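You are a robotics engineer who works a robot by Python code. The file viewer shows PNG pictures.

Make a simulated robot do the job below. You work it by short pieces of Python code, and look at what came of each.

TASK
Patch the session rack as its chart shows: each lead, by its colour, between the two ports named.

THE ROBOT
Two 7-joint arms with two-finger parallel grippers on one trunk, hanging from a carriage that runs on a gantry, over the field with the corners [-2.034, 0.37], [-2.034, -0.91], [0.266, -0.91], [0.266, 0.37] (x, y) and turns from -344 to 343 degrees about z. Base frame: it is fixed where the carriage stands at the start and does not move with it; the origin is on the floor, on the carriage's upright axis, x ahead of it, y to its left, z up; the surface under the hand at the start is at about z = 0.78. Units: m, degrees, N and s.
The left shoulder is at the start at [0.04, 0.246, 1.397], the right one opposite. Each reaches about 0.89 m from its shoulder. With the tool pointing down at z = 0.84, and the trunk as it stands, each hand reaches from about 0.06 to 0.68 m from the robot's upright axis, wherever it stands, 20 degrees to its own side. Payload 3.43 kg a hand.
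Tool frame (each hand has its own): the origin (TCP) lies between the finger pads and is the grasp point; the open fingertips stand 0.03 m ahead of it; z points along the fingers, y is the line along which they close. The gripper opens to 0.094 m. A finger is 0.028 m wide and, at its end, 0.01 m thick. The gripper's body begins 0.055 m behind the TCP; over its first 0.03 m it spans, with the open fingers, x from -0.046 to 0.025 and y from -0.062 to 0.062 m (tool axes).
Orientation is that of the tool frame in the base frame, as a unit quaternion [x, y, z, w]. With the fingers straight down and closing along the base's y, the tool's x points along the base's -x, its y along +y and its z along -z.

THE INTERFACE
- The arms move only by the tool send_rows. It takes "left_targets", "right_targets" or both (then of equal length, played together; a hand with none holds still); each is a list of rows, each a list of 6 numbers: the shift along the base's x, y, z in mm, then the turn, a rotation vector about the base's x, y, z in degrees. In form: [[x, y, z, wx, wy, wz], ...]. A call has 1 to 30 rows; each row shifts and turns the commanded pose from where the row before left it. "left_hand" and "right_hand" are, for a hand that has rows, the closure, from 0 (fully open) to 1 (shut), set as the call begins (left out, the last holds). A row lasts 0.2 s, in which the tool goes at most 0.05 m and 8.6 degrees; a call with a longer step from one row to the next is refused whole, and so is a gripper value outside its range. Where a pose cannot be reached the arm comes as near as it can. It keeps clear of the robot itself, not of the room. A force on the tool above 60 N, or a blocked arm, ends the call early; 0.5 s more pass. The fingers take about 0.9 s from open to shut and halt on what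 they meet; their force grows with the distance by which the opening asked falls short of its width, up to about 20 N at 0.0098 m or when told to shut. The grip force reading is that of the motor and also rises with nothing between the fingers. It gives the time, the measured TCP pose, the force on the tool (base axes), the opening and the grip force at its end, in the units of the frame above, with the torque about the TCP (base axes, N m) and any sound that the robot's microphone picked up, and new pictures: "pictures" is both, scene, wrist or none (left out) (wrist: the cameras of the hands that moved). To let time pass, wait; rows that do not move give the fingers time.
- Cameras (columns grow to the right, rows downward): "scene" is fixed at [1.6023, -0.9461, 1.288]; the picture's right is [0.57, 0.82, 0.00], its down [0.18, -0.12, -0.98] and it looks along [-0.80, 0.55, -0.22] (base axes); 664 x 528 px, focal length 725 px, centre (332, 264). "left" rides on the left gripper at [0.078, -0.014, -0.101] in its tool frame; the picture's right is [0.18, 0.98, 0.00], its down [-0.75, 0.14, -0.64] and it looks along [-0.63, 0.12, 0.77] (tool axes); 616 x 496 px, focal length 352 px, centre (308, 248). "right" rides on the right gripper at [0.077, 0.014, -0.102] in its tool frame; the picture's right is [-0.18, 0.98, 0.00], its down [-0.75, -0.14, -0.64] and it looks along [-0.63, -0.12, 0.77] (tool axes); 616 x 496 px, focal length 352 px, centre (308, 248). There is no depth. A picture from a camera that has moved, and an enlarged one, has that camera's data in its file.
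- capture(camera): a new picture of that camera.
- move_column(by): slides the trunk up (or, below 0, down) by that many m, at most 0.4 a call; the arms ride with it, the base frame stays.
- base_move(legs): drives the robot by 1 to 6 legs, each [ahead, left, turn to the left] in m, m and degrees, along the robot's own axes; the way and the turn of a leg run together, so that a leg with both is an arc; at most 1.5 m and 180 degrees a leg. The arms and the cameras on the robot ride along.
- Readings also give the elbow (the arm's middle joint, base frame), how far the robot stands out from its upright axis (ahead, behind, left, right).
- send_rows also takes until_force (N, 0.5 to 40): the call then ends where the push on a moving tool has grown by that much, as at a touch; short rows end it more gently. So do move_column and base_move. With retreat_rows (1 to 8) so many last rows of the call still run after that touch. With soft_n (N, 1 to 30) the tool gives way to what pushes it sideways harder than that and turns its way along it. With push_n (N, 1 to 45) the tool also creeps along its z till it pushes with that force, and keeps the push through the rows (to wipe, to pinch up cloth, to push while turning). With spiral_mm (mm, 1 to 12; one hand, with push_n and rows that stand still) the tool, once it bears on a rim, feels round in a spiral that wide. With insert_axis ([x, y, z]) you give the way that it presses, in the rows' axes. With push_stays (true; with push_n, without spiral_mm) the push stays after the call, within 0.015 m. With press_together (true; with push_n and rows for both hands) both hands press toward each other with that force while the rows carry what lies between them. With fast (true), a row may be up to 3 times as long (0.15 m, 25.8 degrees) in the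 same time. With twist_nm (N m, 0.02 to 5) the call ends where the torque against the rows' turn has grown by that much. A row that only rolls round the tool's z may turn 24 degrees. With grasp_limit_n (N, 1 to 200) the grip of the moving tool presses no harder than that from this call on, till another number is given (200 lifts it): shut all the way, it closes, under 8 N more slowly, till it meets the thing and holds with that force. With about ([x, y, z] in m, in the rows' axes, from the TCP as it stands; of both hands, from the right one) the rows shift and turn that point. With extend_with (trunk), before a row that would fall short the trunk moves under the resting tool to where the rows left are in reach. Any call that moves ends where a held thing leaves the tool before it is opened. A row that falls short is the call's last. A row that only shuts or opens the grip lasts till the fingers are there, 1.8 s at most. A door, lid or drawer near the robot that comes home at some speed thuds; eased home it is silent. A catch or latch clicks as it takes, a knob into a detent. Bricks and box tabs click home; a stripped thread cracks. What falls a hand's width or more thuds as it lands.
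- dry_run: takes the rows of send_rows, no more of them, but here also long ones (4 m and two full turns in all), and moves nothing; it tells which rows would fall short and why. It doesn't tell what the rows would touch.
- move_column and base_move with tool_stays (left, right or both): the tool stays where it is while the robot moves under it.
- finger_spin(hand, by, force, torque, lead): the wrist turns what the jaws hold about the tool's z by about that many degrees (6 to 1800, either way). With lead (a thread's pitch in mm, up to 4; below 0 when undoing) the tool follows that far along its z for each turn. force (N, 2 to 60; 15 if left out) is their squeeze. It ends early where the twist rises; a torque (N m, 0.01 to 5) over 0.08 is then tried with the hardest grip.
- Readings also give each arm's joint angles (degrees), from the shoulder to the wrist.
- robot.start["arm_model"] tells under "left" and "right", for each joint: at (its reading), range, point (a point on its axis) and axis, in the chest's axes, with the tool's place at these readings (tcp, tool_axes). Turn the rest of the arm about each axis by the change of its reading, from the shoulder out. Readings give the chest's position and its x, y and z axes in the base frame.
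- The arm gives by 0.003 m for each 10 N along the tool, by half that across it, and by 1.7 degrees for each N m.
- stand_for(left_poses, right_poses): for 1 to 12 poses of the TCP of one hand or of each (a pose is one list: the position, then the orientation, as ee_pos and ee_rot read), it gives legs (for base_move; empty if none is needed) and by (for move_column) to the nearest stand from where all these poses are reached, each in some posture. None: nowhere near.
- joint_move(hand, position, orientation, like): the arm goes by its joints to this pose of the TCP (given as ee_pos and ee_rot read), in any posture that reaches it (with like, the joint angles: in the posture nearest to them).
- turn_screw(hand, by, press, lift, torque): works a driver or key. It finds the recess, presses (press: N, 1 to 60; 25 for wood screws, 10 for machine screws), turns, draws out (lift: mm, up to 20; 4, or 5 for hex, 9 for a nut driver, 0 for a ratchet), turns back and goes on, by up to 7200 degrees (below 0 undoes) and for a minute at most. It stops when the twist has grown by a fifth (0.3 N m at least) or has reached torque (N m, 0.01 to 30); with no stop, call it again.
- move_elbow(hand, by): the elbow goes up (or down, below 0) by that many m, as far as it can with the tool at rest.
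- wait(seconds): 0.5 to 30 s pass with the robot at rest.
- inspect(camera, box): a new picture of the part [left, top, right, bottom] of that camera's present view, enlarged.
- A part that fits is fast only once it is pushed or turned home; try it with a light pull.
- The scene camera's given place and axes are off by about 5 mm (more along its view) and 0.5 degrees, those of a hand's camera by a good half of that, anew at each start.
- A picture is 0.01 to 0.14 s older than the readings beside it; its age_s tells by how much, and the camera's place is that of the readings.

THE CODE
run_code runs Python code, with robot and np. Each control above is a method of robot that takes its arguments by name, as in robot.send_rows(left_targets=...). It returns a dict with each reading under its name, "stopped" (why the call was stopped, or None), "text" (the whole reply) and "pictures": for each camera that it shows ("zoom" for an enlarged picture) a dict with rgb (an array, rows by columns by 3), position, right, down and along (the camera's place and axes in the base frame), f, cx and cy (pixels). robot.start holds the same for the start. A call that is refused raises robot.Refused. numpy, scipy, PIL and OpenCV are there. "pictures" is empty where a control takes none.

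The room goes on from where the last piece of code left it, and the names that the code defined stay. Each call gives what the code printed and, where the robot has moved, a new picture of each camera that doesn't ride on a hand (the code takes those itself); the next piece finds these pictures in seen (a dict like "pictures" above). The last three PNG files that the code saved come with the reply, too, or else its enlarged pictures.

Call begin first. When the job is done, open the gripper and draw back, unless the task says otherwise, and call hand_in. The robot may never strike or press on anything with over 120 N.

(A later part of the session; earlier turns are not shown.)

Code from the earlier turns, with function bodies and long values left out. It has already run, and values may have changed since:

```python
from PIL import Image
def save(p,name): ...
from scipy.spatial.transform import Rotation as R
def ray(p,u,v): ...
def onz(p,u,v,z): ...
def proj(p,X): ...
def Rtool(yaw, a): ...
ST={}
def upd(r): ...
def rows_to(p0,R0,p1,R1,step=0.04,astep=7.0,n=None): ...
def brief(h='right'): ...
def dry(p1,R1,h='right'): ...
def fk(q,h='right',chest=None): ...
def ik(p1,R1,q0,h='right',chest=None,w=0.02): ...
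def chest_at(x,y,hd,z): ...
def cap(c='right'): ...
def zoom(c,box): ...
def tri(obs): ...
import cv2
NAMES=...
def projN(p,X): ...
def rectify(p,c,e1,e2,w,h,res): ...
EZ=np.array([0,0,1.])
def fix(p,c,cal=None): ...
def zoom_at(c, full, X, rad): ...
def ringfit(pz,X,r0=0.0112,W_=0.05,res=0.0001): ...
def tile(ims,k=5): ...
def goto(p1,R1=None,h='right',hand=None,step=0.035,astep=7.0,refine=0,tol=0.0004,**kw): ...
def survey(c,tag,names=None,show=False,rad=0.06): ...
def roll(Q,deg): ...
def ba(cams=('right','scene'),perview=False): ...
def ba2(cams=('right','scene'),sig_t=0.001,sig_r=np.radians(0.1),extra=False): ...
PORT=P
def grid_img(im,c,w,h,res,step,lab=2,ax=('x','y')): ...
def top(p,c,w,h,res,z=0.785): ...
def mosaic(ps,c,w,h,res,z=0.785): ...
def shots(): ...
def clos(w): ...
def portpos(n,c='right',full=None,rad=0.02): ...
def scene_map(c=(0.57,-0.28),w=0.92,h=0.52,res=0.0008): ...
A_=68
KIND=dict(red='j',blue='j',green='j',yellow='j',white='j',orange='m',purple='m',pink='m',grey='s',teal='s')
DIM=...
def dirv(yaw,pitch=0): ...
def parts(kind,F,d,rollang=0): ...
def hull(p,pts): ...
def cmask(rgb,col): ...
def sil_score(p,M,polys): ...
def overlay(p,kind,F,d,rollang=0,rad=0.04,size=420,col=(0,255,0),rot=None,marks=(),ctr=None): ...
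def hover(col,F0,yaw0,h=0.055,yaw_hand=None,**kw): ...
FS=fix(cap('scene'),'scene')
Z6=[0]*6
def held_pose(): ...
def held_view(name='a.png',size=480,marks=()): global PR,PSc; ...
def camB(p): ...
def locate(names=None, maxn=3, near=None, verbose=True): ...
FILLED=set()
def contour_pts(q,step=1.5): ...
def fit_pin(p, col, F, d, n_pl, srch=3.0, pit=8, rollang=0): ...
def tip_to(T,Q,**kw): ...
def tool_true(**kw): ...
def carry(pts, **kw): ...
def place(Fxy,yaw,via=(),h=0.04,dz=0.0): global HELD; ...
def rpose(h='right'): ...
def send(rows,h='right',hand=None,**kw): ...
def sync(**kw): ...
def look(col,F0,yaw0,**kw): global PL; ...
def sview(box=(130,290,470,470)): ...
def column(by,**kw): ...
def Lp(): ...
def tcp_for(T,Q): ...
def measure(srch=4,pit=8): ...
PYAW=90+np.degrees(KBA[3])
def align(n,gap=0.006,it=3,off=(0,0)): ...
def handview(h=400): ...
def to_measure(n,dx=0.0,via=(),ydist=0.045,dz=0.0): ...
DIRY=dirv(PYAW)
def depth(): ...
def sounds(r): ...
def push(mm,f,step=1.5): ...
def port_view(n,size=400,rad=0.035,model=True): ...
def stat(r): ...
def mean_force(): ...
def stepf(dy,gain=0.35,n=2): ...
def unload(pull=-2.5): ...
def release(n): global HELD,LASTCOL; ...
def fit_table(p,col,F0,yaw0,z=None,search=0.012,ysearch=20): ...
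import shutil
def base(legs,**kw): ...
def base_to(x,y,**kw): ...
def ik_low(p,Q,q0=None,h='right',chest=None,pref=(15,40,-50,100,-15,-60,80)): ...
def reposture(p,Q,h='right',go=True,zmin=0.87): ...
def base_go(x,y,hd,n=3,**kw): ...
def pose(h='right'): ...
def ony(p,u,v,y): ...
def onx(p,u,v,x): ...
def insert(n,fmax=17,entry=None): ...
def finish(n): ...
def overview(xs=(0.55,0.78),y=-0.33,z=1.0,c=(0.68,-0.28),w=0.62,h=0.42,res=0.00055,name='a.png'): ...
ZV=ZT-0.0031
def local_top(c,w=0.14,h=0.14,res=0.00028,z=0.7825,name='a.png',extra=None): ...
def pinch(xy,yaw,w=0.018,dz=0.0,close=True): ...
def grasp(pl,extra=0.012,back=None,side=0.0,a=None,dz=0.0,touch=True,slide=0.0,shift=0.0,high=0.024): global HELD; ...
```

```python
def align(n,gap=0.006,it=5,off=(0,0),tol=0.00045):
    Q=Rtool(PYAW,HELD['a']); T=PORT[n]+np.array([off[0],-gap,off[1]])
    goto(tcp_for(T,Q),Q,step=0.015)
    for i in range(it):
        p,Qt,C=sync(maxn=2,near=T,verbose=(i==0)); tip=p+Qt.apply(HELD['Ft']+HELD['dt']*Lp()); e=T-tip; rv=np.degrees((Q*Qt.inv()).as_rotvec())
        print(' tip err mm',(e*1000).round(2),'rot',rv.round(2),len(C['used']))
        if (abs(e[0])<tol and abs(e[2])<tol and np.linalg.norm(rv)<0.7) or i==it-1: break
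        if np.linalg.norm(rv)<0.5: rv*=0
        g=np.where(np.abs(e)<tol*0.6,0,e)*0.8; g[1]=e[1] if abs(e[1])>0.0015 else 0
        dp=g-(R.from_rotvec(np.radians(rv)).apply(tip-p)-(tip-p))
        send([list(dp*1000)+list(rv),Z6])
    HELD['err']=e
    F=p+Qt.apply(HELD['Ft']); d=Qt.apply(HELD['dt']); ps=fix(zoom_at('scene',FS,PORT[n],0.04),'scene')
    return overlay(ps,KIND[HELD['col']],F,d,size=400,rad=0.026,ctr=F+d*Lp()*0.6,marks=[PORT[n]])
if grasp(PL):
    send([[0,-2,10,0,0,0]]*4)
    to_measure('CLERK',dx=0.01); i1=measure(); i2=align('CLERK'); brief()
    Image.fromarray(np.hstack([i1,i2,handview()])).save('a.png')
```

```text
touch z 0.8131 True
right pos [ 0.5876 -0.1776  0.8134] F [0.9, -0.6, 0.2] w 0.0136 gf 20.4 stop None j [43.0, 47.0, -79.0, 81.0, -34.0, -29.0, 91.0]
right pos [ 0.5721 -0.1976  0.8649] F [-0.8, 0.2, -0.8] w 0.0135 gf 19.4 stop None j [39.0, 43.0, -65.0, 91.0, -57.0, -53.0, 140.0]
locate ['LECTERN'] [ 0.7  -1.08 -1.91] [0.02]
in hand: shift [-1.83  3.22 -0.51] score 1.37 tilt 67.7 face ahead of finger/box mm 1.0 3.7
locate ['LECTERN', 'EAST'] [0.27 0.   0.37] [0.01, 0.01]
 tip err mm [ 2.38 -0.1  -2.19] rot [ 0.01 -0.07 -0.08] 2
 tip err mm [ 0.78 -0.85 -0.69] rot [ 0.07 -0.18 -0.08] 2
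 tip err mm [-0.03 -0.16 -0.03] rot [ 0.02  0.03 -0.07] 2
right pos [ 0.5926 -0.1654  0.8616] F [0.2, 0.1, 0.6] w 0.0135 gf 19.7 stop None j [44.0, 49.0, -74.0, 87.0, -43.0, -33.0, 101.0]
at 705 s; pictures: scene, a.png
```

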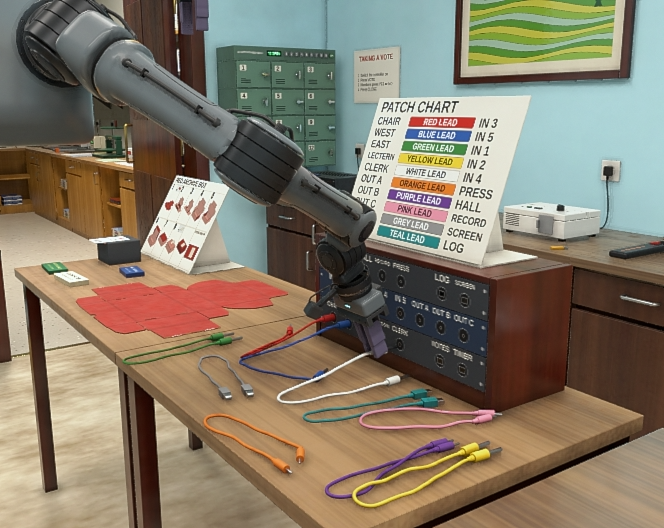

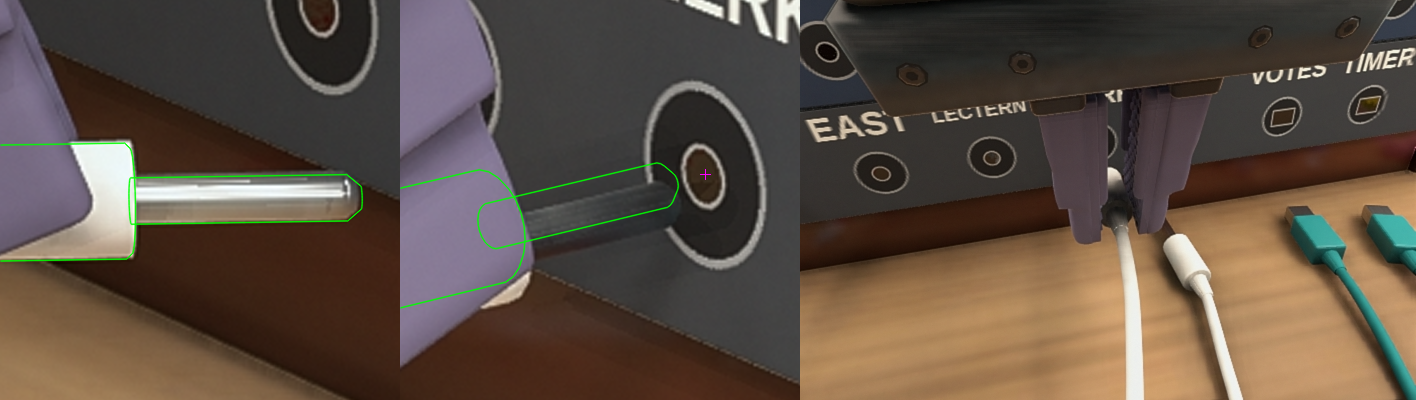

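```python
R0S=[]; R0=None
def locate(names=None,maxn=3,near=None,verbose=True):
    full=fix(cap(),'right'); rays=[]; used=[]
    cand=[n for n in (names or PORT) if n not in FILLED]
    if near is not None: cand.sort(key=lambda n:np.linalg.norm(PORT[n]-near))
    for n in cand:
        X=PORT[n]; u,v=proj(full,X)
        if not(25<u<591 and 20<v<305-(u-308)*0.115-10): continue
        if 235<u<365 and v>150 and ST['right_gripper_width']<0.02: continue
        pz=fix(zoom_at('right',full,X,0.022),'right'); f,im=ringfit(pz,X,r0=0.012,W_=0.04)
        if f and f['n']>=55 and f['rms']<0.00015 and abs(f['r']-0.012)<0.0005 and np.linalg.norm(f['X']-X)<0.005:
            d=f['X']-full['position']; D=np.linalg.norm(d); rays.append((X,d/D,D,f['r'],f['n'])); used.append(n)
        if len(used)>=maxn: break
    M=np.eye(3)/0.0015**2; b=M@full['position']
    for X,d,D,r,nn in rays:
        P_=(np.eye(3)-np.outer(d,d))/0.0001**2; M=M+P_; b=b+P_@X
        if R0 is not None and nn>=75:
            P_=np.outer(d,d)/0.0004**2; M=M+P_; b=b+P_@(X-d*D*R0/r)
    pos=np.linalg.solve(M,b)
    imp=[r*np.linalg.norm(X-pos)/D for X,d,D,r,nn in rays if nn>=75]
    if len(rays)>=3 and R0 is None: R0S.extend(imp)
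    if verbose: print('locate',used,((pos-full['position'])*1000).round(2),[round(float(np.linalg.norm(np.cross(x[0]-pos,x[1])))*1000,2) for x in rays],np.round(np.array(imp)*1000,3))
    out=dict(full); out['position']=pos; out['used']=used; return out
locate(maxn=4)
for dx in (0.02,-0.02):
    to_measure('CLERK',dx=dx,dz=0.03,ydist=0.06); locate(maxn=4)
print(np.round(np.array(R0S)*1000,3))
```

```text
locate ['EAST', 'LECTERN', 'VOTES', 'TIMER'] [ 0.46 -0.78 -0.94] [0.25, 0.14, 0.15, 0.25] [12.013 11.945 11.94  11.994]
right pos [ 0.5834 -0.2106  0.8917] F [-0.2, 0.6, -0.4] w 0.0135 gf 19.6 stop None j [40.0, 47.0, -65.0, 97.0, -63.0, -52.0, 146.0]
locate ['LECTERN', 'CLERK'] [ 1.05 -2.91  1.19] [0.11, 0.11] [11.961 11.943]
right pos [ 0.5431 -0.2111  0.8918] F [0.2, 0.1, -0.2] w 0.0135 gf 20.5 stop None j [42.0, 42.0, -66.0, 96.0, -70.0, -55.0, 154.0]
locate ['EAST', 'LECTERN'] [ 1.53 -1.39 -0.73] [0.04, 0.03] [12.017 11.949]
[12.013 11.945 11.94  11.994]
at 709 s; pictures: scene, 1007_zoom.png, 1010_zoom.png, 1011_zoom.png
```

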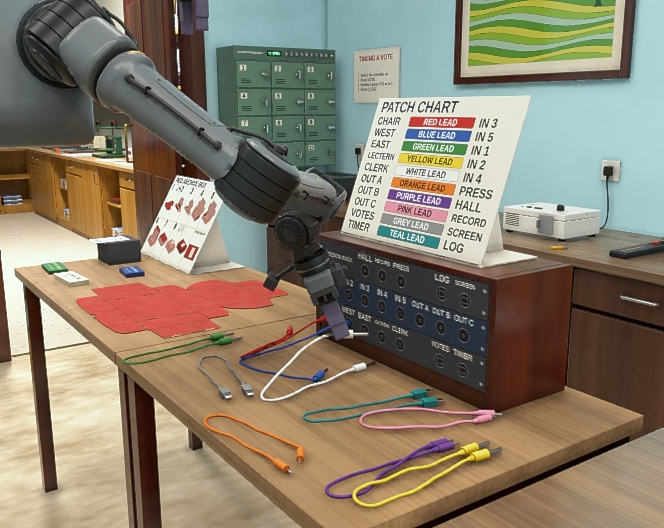

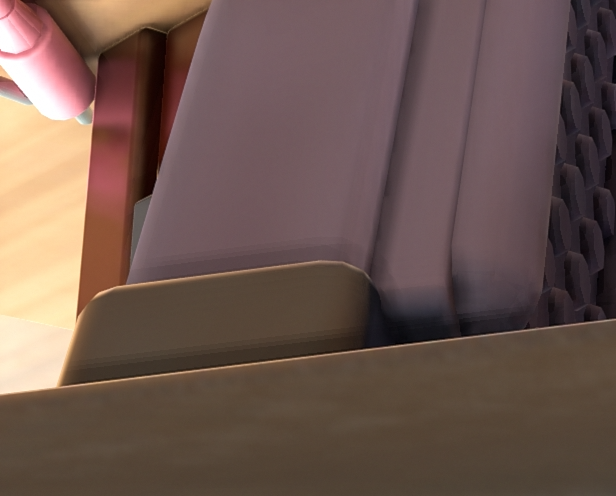

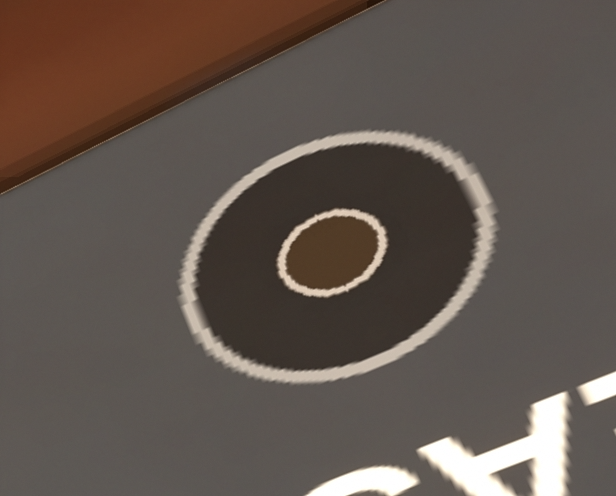

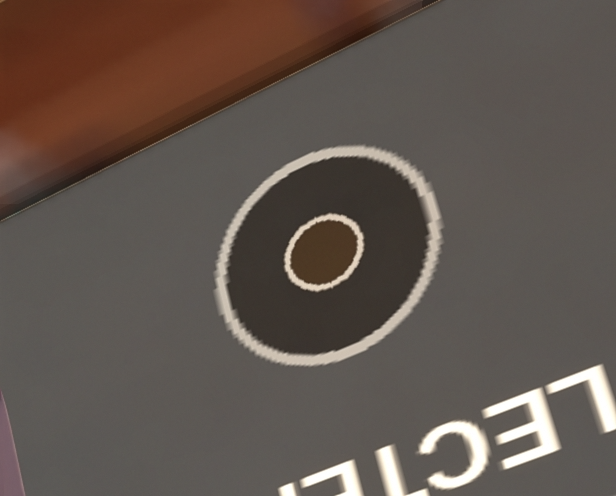

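```python
R0C={c:(0.01201 if c in(0,2,5,7) else 0.011945) for c in range(8)}
def locate(names=None,maxn=3,near=None,verbose=True):
    full=fix(cap(),'right'); rays=[]; used=[]
    cand=[n for n in (names or PORT) if n not in FILLED]
    if near is not None: cand.sort(key=lambda n:np.linalg.norm(PORT[n]-near))
    for n in cand:
        X=PORT[n]; u,v=proj(full,X)
        if not(25<u<591 and 20<v<305-(u-308)*0.115-10): continue
        if 235<u<365 and v>150 and ST['right_gripper_width']<0.02: continue
        pz=fix(zoom_at('right',full,X,0.022),'right'); f,im=ringfit(pz,X,r0=0.012,W_=0.04)
        if f and f['n']>=55 and f['rms']<0.00015 and abs(f['r']-0.012)<0.0005 and np.linalg.norm(f['X']-X)<0.006:
            d=f['X']-full['position']; D=np.linalg.norm(d); rays.append((X,d/D,D*R0C[NAMES[n][0]]/f['r'],f['n'])); used.append(n)
        if len(used)>=maxn: break
    M=np.eye(3)/0.0015**2; b=M@full['position']
    for X,d,D,nn in rays:
        P_=(np.eye(3)-np.outer(d,d))/0.00012**2; M=M+P_; b=b+P_@X
        P_=np.outer(d,d)/(0.0004 if nn>=80 else 0.001)**2; M=M+P_; b=b+P_@(X-d*D)
    pos=np.linalg.solve(M,b)
    if verbose: print('locate',used,((pos-full['position'])*1000).round(2),'res',[(round(float(np.linalg.norm(np.cross(x[0]-pos,x[1])))*1000,2),round(float(np.linalg.norm(x[0]-pos)-x[2])*1000,2)) for x in rays])
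    out=dict(full); out['position']=pos; out['used']=used; return out
i1=measure()
carry([((0.62,-0.19,0.885),Rtool(80,A_)),((0.705,-0.19,0.885),Rtool(80,A_))],step=0.012); i0=sview((260,320,480,460))
i2=align('CLERK'); brief()
Image.fromarray(np.hstack([i1,i2,handview()])).save('a.png'); Image.fromarray(np.hstack([i0,sview((260,320,480,460))])).save('b.png')
```

```text
locate ['LECTERN', 'EAST'] [ 1.49 -1.28 -0.85] res [(0.02, -0.08), (0.03, 0.03)]
in hand: shift [ 0.93 -2.96 -0.44] score 1.27 tilt 67.3 face ahead of finger/box mm 2.0 5.3
locate ['LECTERN', 'EAST'] [-0.07  0.35 -0.86] res [(0.01, -0.07), (0.02, 0.1)]
 tip err mm [ 2.49 -0.97  0.36] rot [ 0.    0.05 -0.09] 2
 tip err mm [ 0.6  -1.07  0.32] rot [ 0.04  0.03 -0.08] 2
 tip err mm [ 0.32 -0.74  0.32] rot [ 0.04  0.04 -0.08] 2
right pos [ 0.5923 -0.1659  0.8639] F [-0.1, -0.2, -0.7] w 0.0135 gf 19.5 stop None j [44.0, 50.0, -73.0, 88.0, -43.0, -34.0, 101.0]
at 716 s; pictures: scene, a.png, b.png
```

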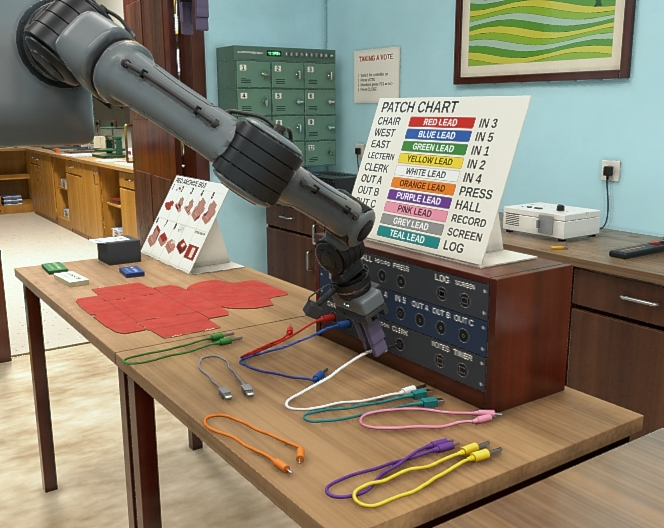

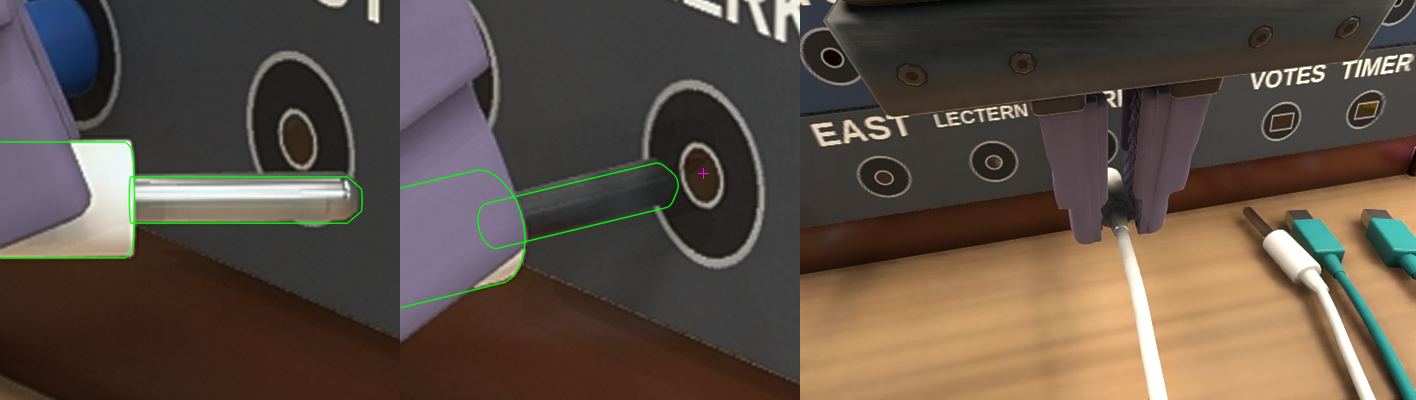

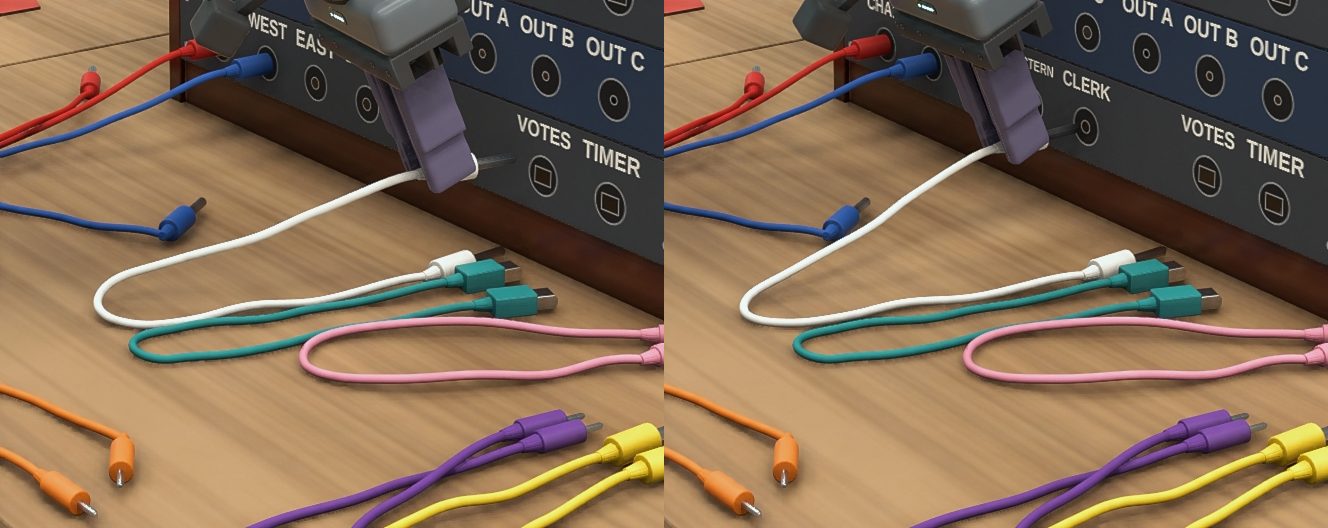

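```python
p,Q=pose(); goto(p+np.array([-0.04,-0.004,0.005]),Q,step=0.01); i0=sview((300,330,480,440))
i2=align('CLERK')
Image.fromarray(np.hstack([i2,cv2.resize(i0,(503,400))])).save('b.png')
if insert('CLERK'): Image.fromarray(finish('CLERK')).save('a.png')
else: Image.fromarray(np.hstack([port_view('CLERK'),handview()])).save('a.png')
```

```text
locate ['LECTERN', 'EAST'] [-0.78 -0.76 -0.74] res [(0.02, -0.03), (0.01, 0.04)]
 tip err mm [ 0.44  0.08 -0.6 ] rot [ 0.02  0.03 -0.06] 2
 tip err mm [-0.28 -0.19 -0.24] rot [0.05 0.03 0.01] 2
 push 10.8 depth 5.0 F [-0.6, 0.1, -0.7] M [-0.03, 0.06, 0.06] stop False []
  dy 2.5 y -151.9 F [-0.5  0.1 -0.2] []
  dy 2.5 y -149.9 F [-0.9 -1.   0.1] []
  dy 2.5 y -150.3 F [-1.4 -2.3 -0.9] []
  dy 2.5 y -146.5 F [-1.1 -4.9  0.9] []
  dy 2.5 y -144.7 F [-0.7 -3.  -1. ] []
  dy 2.5 y -143.7 F [-0.  -5.   2.1] []
  dy 2.5 y -142.3 F [-0.2 -7.5  1.9] []
  dy 2.5 y -141.1 F [-0.1 -8.8  1.2] []
  dy 2.5 y -141.3 F [  0.1 -11.2   1. ] []
  dy 1.5 y -140.2 F [  0.2 -12.8   1.5] []
  dy 1.5 y -135.8 F [ 0.1 -9.7 -0.5] []
  dy 2.5 y -133.5 F [-0.4 -9.5 -0.2] []
  dy 2.5 y -130.6 F [ 0.4 -9.  -0.8] []
  dy 2.5 y -129.7 F [ 0.4 -9.8 -0.6] ['heard: snap']
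  dy 1.2 y -129.7 F [  0.3 -13.    2.7] []
locate ['LECTERN', 'EAST'] [-0.01 -0.99 -0.25] res [(0.03, -0.12), (0.03, 0.09)]
snapped True depth 30.1 of 30.0
  dy -2.5 y -129.7 F [ 0.4 -9.3 -1.1] []
  dy -2.5 y -129.8 F [ 0.3 -5.5 -2.7] []
  dy -2.4 y -129.9 F [ 1.2 -2.4 -3.7] []
  dy -1.5 y -130.0 F [ 0.3  0.5 -3. ] []
  dy -0.7 y -130.1 F [ 1.2  1.8 -1.1] []
  dy 0.6 y -130.2 F [ 0.5 -0.5  2.3] []
right pos [ 0.5943 -0.1554  0.8997] F [-0.1, -0.8, 0.9] w 0.0253 gf 0.0 stop None j [47.0, 51.0, -71.0, 90.0, -49.0, -34.0, 104.0]
at 749 s; pictures: scene, b.png, a.png
```

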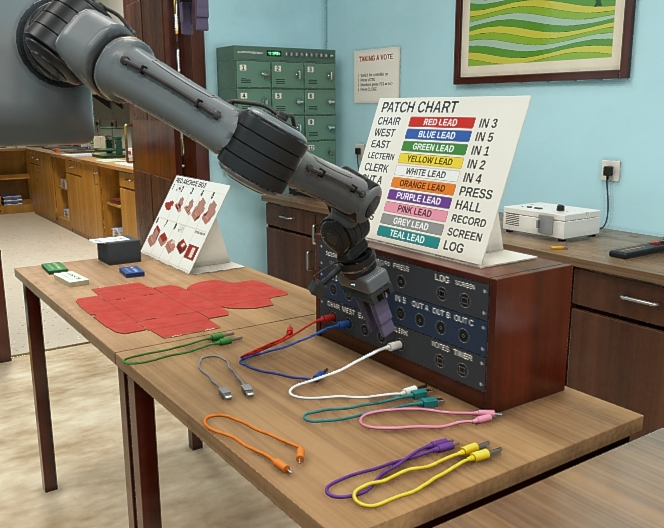

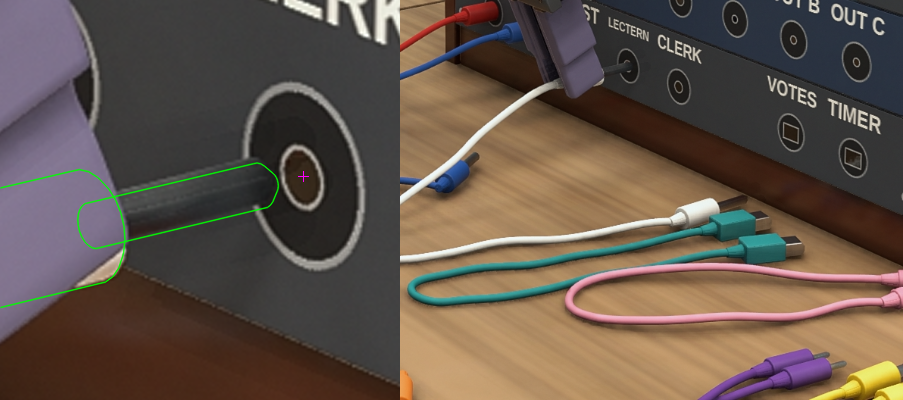

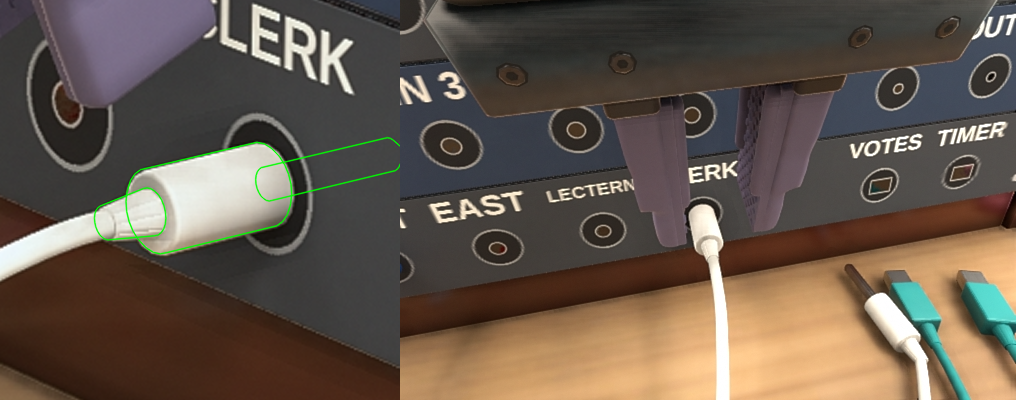

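```python
c=onz(FS,319,376,0.788); print(c)
carry([((0.53,-0.25,0.90),Rtool(95,A_))])
hover('blue',(c[0]-0.002,c[1]+0.012),98,search=0.018,ysearch=35)
```

```text
[ 0.5299785  -0.24774394  0.788     ]
locate ['TIMER'] [-0.48 -0.32  0.25] res [(0.0, -0.04)]
plug blue [ 0.5254 -0.2392  0.7878] 121.9 q 0.81
right pos [ 0.5311 -0.2669  0.8699] F [0.6, 0.5, -0.5] w 0.0602 gf 0.0 stop None j [38.0, 56.0, -76.0, 108.0, -40.0, -43.0, 102.0]
at 752 s; pictures: scene, a.png
```

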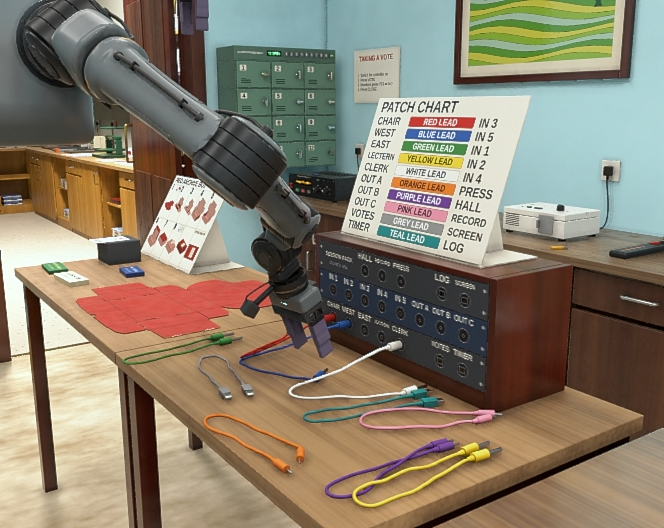

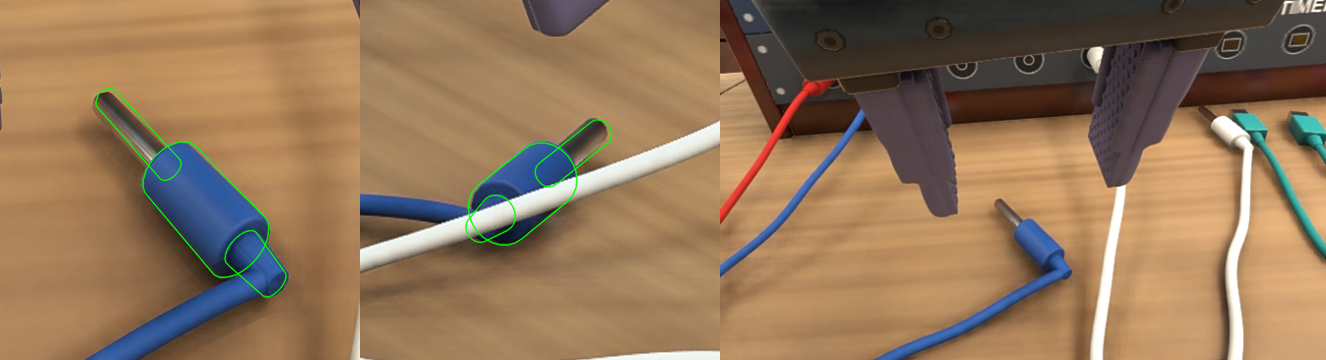

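```python
def prep(n,dx=0.01,via=(),**kw):
    to_measure(n,dx=dx,via=via,**kw); i1=measure(); i2=align(n); brief()
    Image.fromarray(np.hstack([i1,i2,handview()])).save('a.png')
if grasp(PL,back=0.0262,extra=0.010):
    send([[-2,0,10,0,0,0]]*5); brief()
    prep('IN5',dx=-0.01,via=[((0.535,-0.23,0.93),Rtool(95,A_))])
```

```text
touch z 0.8189 True
too high
at 757 s; pictures: scene
```

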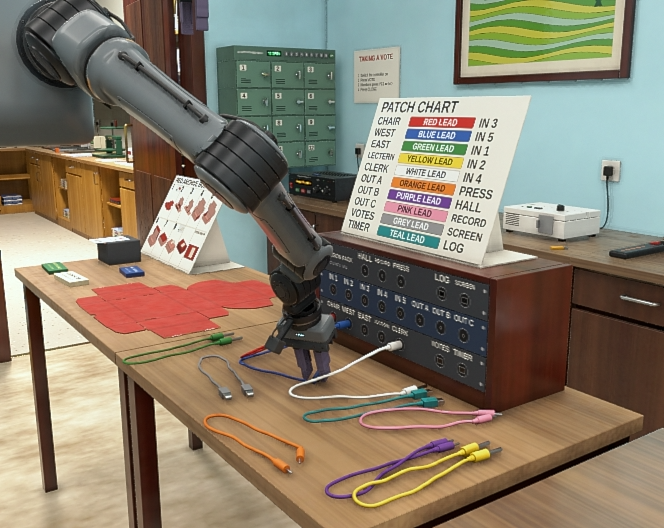

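```python
full=fix(cap(),'right'); z=zoom_at('right',full,PL['F']-dirv(PL['yaw'])*0.02,0.035)
Image.fromarray(np.hstack([np.asarray(z['rgb'])[::-1,::-1],sview((270,340,370,420))[:496]])).save('a.png')
```

```text
at 761 s; pictures: a.png
```

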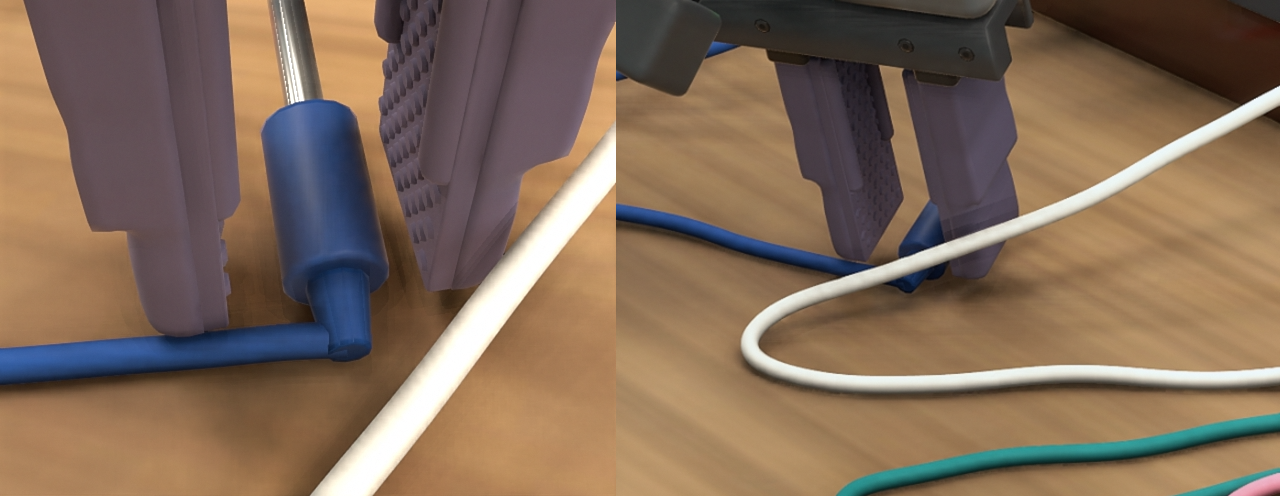

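```python
send([[0,0,10,0,0,0]]*2); hover('blue',PL['F'][:2],PL['yaw'],yaw_hand=115); shutil.copy('a.png','b.png')
if grasp(PL,back=0.0262,extra=0.010,slide=0.008):
    send([[-2,0,10,0,0,0]]*5); brief()
    prep('IN5',dx=-0.01,via=[((0.535,-0.23,0.93),Rtool(95,A_))])
```

```text
locate [] [0. 0. 0.] res []
plug blue [ 0.5256 -0.2415  0.7878] 123.6 q 0.83
right pos [ 0.5371 -0.2706  0.8675] F [0.6, -0.3, 0.0] w 0.0604 gf 0.0 stop None j [40.0, 58.0, -79.0, 107.0, -37.0, -33.0, 84.0]
touch z 0.8133 True
right pos [ 0.5401 -0.2633  0.8134] F [0.3, 0.0, -0.2] w 0.0139 gf 19.8 stop None j [38.0, 54.0, -81.0, 96.0, -31.0, -26.0, 69.0]
right pos [ 0.5302 -0.2628  0.8636] F [0.4, 0.4, 0.1] w 0.0139 gf 20.2 stop None j [40.0, 57.0, -78.0, 104.0, -38.0, -29.0, 76.0]
right pos [ 0.5531 -0.1959  0.9276] F [-0.7, 0.4, -0.2] w 0.0139 gf 20.4 stop None j [47.0, 42.0, -66.0, 97.0, -76.0, -52.0, 158.0]
locate ['IN4', 'LECTERN'] [ 1.67 -0.66 -0.33] res [(0.12, -0.15), (0.13, 0.04)]
in hand: shift [-5.24  0.5   0.4 ] score 0.88 tilt 68.2 face ahead of finger/box mm -3.4 -1.5
locate ['IN4', 'LECTERN'] [ 0.1  -0.97 -0.66] res [(0.01, -0.02), (0.0, -0.03)]
 tip err mm [2.91 0.25 0.76] rot [-0.23 -0.24 -0.11] 2
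 tip err mm [-0.48 -0.34 -0.12] rot [-0.09 -0.25  0.  ] 2
 tip err mm [ 0.33 -0.42 -0.15] rot [-0.17 -0.34 -0.11] 2
right pos [ 0.5924 -0.1606  0.9266] F [-0.7, 0.3, 0.0] w 0.0139 gf 19.8 stop None j [48.0, 52.0, -68.0, 94.0, -55.0, -34.0, 109.0]
at 778 s; pictures: scene, b.png, a.png
```

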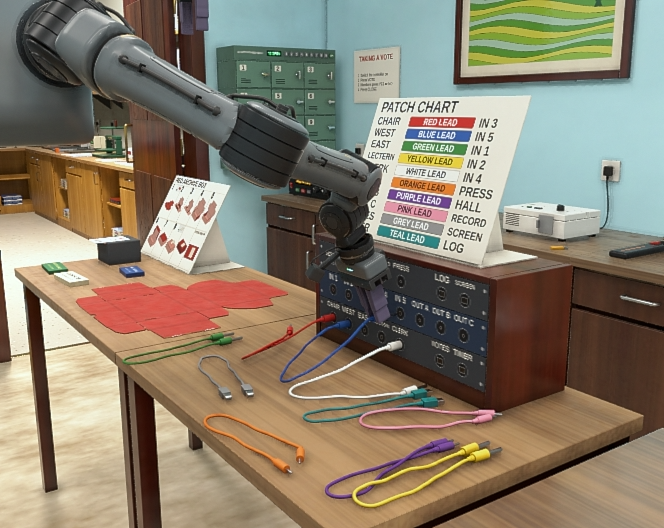

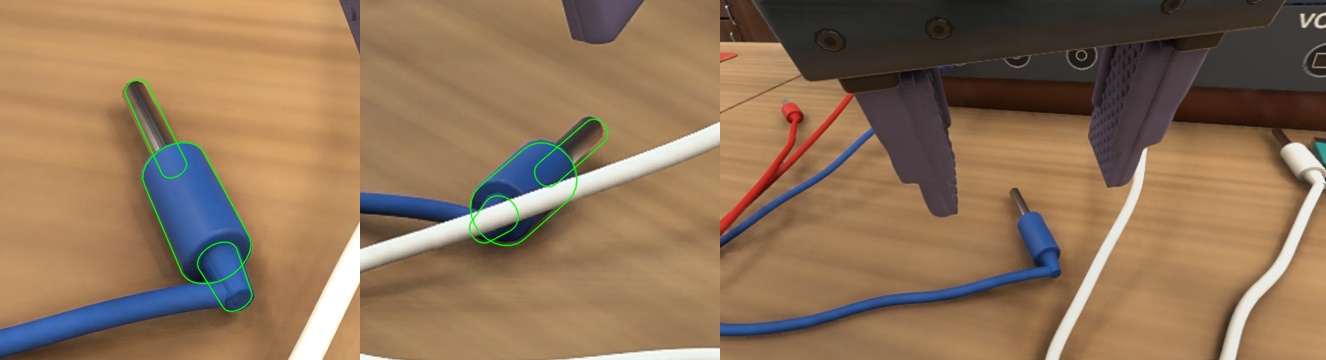

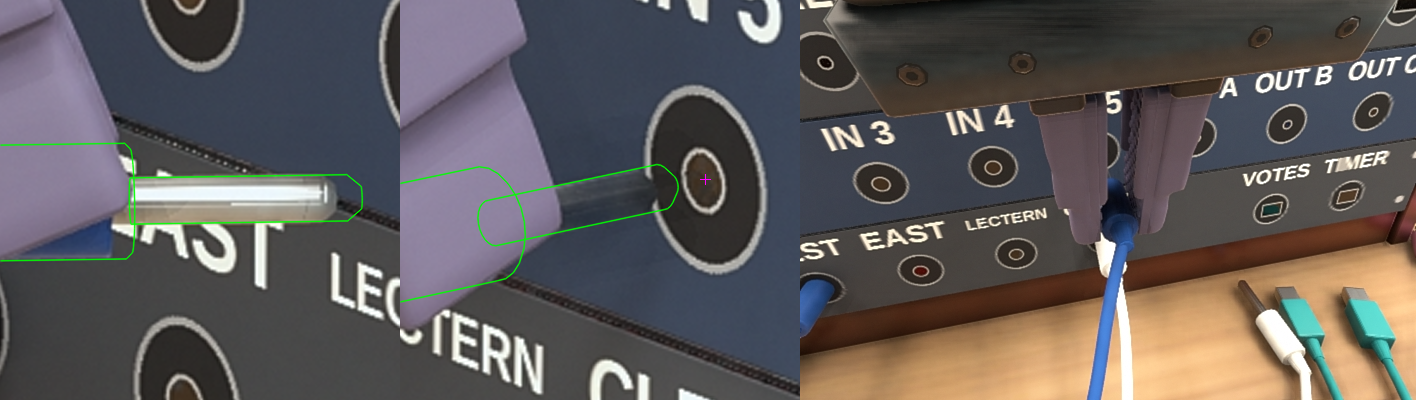

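```python
def rdepth():
    p,Q=rpose(); return ((p+Q.apply(HELD['Ft']+HELD['dt']*Lp()))-PORT[HELD['port']])@DIRY*1000
def lead_mm():
    return min((HELD['Ft']-np.array([-0.014,0,0.03]))@HELD['dt'],(HELD['Ft']-np.array([-0.046,0,-0.055]))@HELD['dt'])*1000
def drive(n,fmax=17,until=None):
    snapped=False
    for i in range(26):
        f=mean_force(); dy=2.5 if f[1]>-11 else 1.5
        if until is not None:
            if rdepth()>until-0.8: break
            dy=min(dy,max(1.0,until-rdepth()))
        r,f=stepf(dy,gain=0.45)
        if sounds(r): snapped=True; break
        if f[1]<-fmax: break
    if snapped:
        for i in range(3):
            if mean_force()[1]<-11.5: break
            stepf(1.2,gain=0.45)
    p,Q,C=sync(maxn=2,near=PORT[n],verbose=False); print('snapped',snapped,'depth',round(depth()*1000,1),'of',Lp()*1000)
    return snapped
def insert(n,fmax=17,entry=None,until=None):
    HELD['port']=n; L=Lp()*1000; d0=depth()*1000
    entry=min(5.0,L*0.3) if entry is None else entry
    r=push(entry-d0,4,step=1.0)
    if r['stopped'] and depth()<0.002: print('RIM'); return False
    send([Z6]*3); return drive(n,fmax,until)
def relax():
    for i in range(8):
        f=mean_force()
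        if abs(f[1])<1.0 and abs(f[2])<1.5: break
        stepf(float(np.clip(f[1]*0.33,-2.5,2.5)))
def regrip(back_mm,down_mm=0.0):
    relax(); D=DIM[KIND[HELD['col']]]; F,d=held_pose()
    send([Z6]*3,hand=clos(2*D.get('wb',D['rb'])+0.007))
    send([list(-DIRY*back_mm/4-EZ*down_mm/4)+[0,0,0]]*4+[Z6]); send([Z6]*3,hand=1.0)
    Q=pose()[1]; HELD['Ft']=HELD['Ft']+Q.inv().apply(DIRY*back_mm/1000+EZ*down_mm/1000)*[1,0,1]; brief()
HELD['Ft']=HELD['Ft']-HELD['dt']*0.003; print(lead_mm())
i2=align('IN5')
insert('IN5',until=22); regrip(8.5,1.5)
Image.fromarray(np.hstack([i2,port_view('IN5'),handview()])).save('a.png')
```

```text
-6.352268312194312
locate ['IN4', 'LECTERN'] [-1.2   0.44 -0.61] res [(0.02, -0.06), (0.02, 0.07)]
 tip err mm [ 0.82 -0.48  0.24] rot [ 0.14  0.2  -0.12] 2
 tip err mm [ 0.37 -0.02  0.56] rot [ 0.13  0.19 -0.1 ] 2
 tip err mm [-0.31 -0.12  0.43] rot [0.29 0.16 0.01] 2
 push 10.8 depth 5.0 F [-0.6, 0.1, -0.5] M [0.0, 0.03, 0.01] stop False []
  dy 2.5 y -143.2 F [-0.6 -0.2  0.6] []
  dy 2.5 y -141.0 F [ 0.2 -0.8  0.5] []
  dy 2.5 y -140.0 F [ 0.4 -2.1  0.7] []
  dy 2.5 y -137.6 F [ 0.1 -3.4 -0.1] []
  dy 2.5 y -135.8 F [-0.6 -3.   0.6] []
  dy 2.5 y -132.6 F [-0.5 -4.1 -0.4] []
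  dy 2.5 y -132.8 F [ 0.1 -6.2  0.5] []
  dy 2.5 y -132.8 F [ 0.2 -9.5  3.9] []
  dy 2.5 y -131.4 F [ -0.5 -12.8   3.5] []
  dy 1.5 y -131.3 F [ -0.6 -12.8   1.6] []
  dy 1.5 y -131.1 F [ -0.1 -14.3   0.6] []
  dy 1.5 y -127.7 F [ -0.7 -12.5  -0.6] []
snapped False depth 23.3 of 30.0
  dy -2.5 y -127.7 F [ 0.2 -6.6 -3.2] []
  dy -2.2 y -127.8 F [ 0.9 -3.9 -2.3] []
  dy -1.3 y -127.9 F [-0.2 -4.2 -0.5] []
  dy -1.4 y -127.9 F [-0.6 -1.5 -1.8] []
  dy -0.5 y -128.0 F [ 0.3  0.7 -3.5] []
  dy 0.2 y -127.7 F [-0.5 -0.1 -0.3] []
right pos [ 0.5939 -0.1381  0.9246] F [0.6, -0.1, 0.5] w 0.0139 gf 19.8 stop None j [50.0, 49.0, -69.0, 88.0, -56.0, -33.0, 107.0]
at 807 s; pictures: scene, a.png
```

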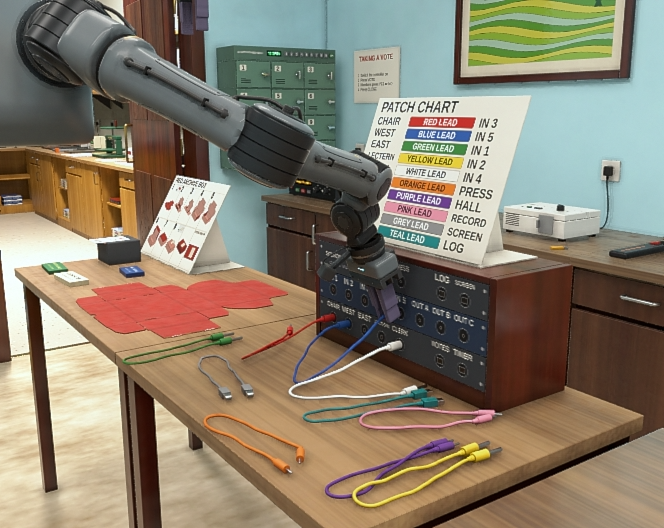

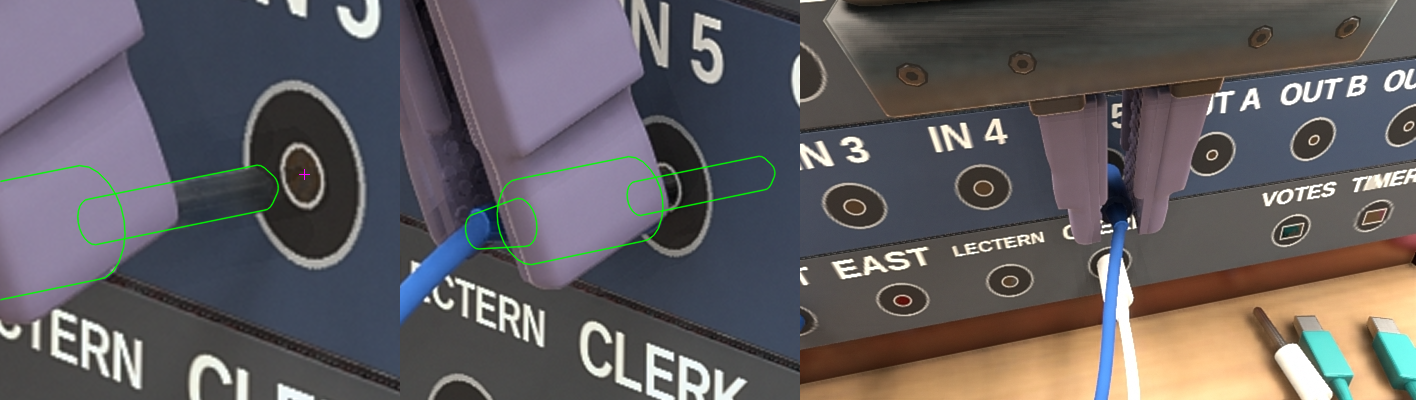

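```python
if drive('IN5'): Image.fromarray(finish('IN5')).save('a.png')
else: Image.fromarray(np.hstack([port_view('IN5'),handview()])).save('a.png')
```

```text
dy 2.5 y -136.2 F [-0.7 -4.2  1.4] []
  dy 2.5 y -136.0 F [ 0.9 -7.6  1. ] []
  dy 2.5 y -135.1 F [-0.1 -9.4  1.7] []
  dy 2.5 y -133.5 F [ -0.1 -10.3   1. ] []
  dy 2.5 y -130.4 F [  0.4 -10.    0.6] ['heard: snap']
  dy 1.2 y -130.0 F [  0.  -11.   -0.8] []
  dy 1.2 y -129.5 F [  0.4 -13.2   1.8] []
snapped True depth 29.8 of 30.0
  dy -2.5 y -129.5 F [ 0.  -8.7 -1.6] []
  dy -2.5 y -129.5 F [ 0.5 -4.4 -4. ] []
  dy -2.1 y -129.6 F [ 0.7 -1.2 -4.6] []
  dy -1.1 y -129.7 F [ 0.5  0.3 -0.2] []
  dy -0.7 y -129.7 F [-0.1  4.6 -2.8] []
  dy 1.2 y -129.9 F [ 0.  -0.1  0.3] []
right pos [ 0.5936 -0.1542  0.9608] F [-0.1, -0.7, -0.2] w 0.0249 gf 0.1 stop None j [52.0, 53.0, -68.0, 96.0, -62.0, -33.0, 113.0]
at 826 s; pictures: scene, a.png
```

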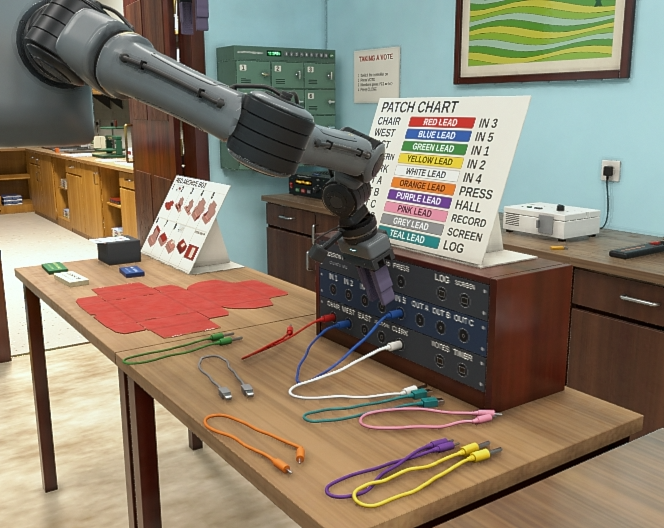

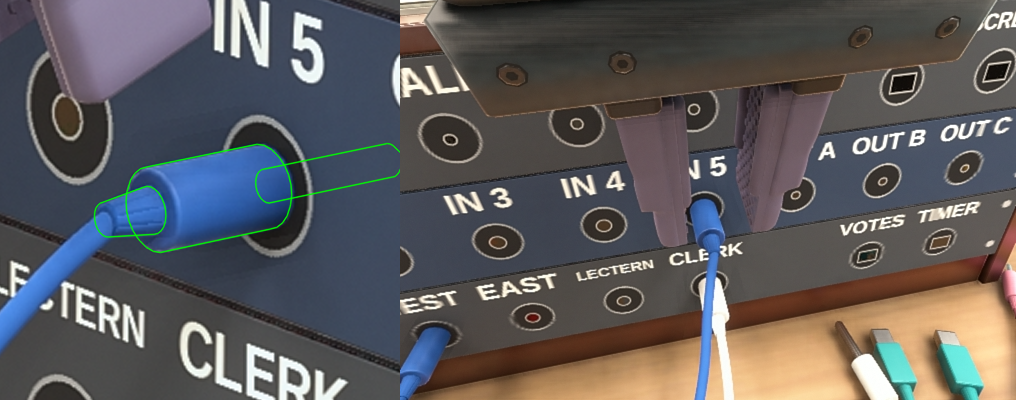

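```python
carry([((0.56,-0.22,1.0),Rtool(92,75))])
goto(np.array([0.50,-0.27,1.0]),Rtool(105,86),hand=0); brief()
a=np.asarray(cap()['rgb'])[::-1,::-1]
Image.fromarray(np.hstack([a,sview((200,290,450,490))[:496]])).save('a.png')
```

```text
right pos [ 0.5002 -0.2702  1.0005] F [0.9, 0.4, 0.0] w 0.0937 gf 0.1 stop None j [74.0, 47.0, -91.0, 114.0, -80.0, -18.0, 136.0]
at 828 s; pictures: scene, a.png
```

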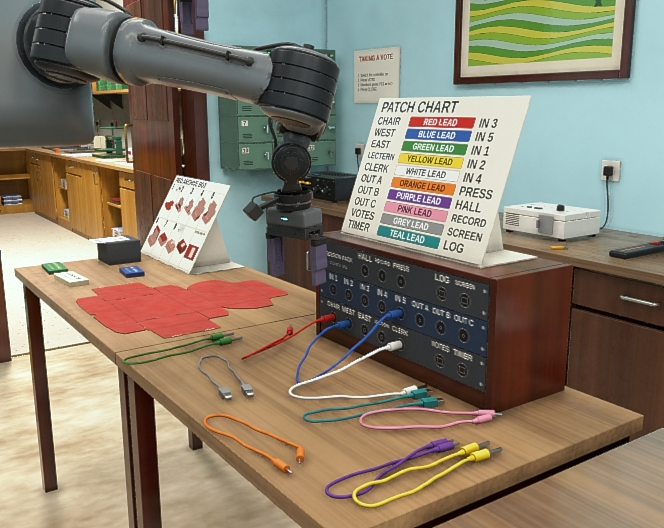

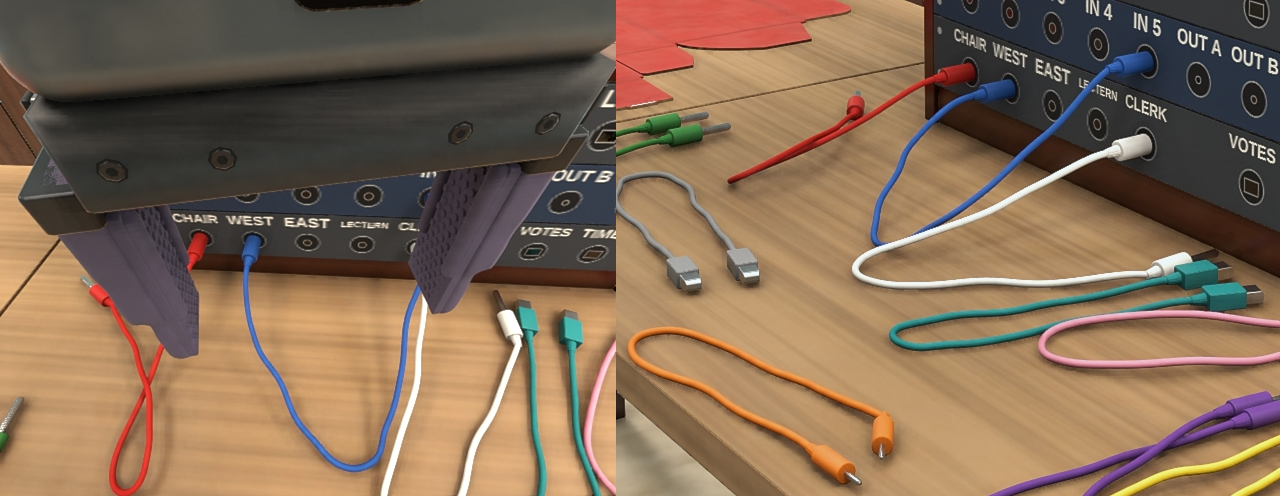

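```python
goto(np.array([0.42,-0.24,0.95]),Rtool(95,A_),hand=clos(0.06))
try: reposture((0.30,-0.27,0.90),Rtool(92,A_))
except robot.Refused as e: print('refused',e)
hover('green',(0.24,-0.29),90)
```

```text
repost [ 11.  15. -50. 104. -25. -83.  70.] 0.0 32 elbow [ 0.58 -0.57  1.06] dev 0.085 ymax -0.238 zmin 0.9
right pos [ 0.2999 -0.2695  0.9003] F [-0.3, 0.0, 0.2] w 0.0599 gf 0.0 stop None j [12.0, 15.0, -50.0, 104.0, -27.0, -83.0, 72.0]
locate [] [0. 0. 0.] res []
plug green [ 0.2422 -0.2857  0.7878] 91.8 q 0.89
right pos [ 0.2398 -0.3217  0.8684] F [0.6, -0.6, 0.7] w 0.0599 gf 0.2 stop None j [18.0, 14.0, -70.0, 100.0, -16.0, -84.0, 83.0]
at 833 s; pictures: scene, a.png
```

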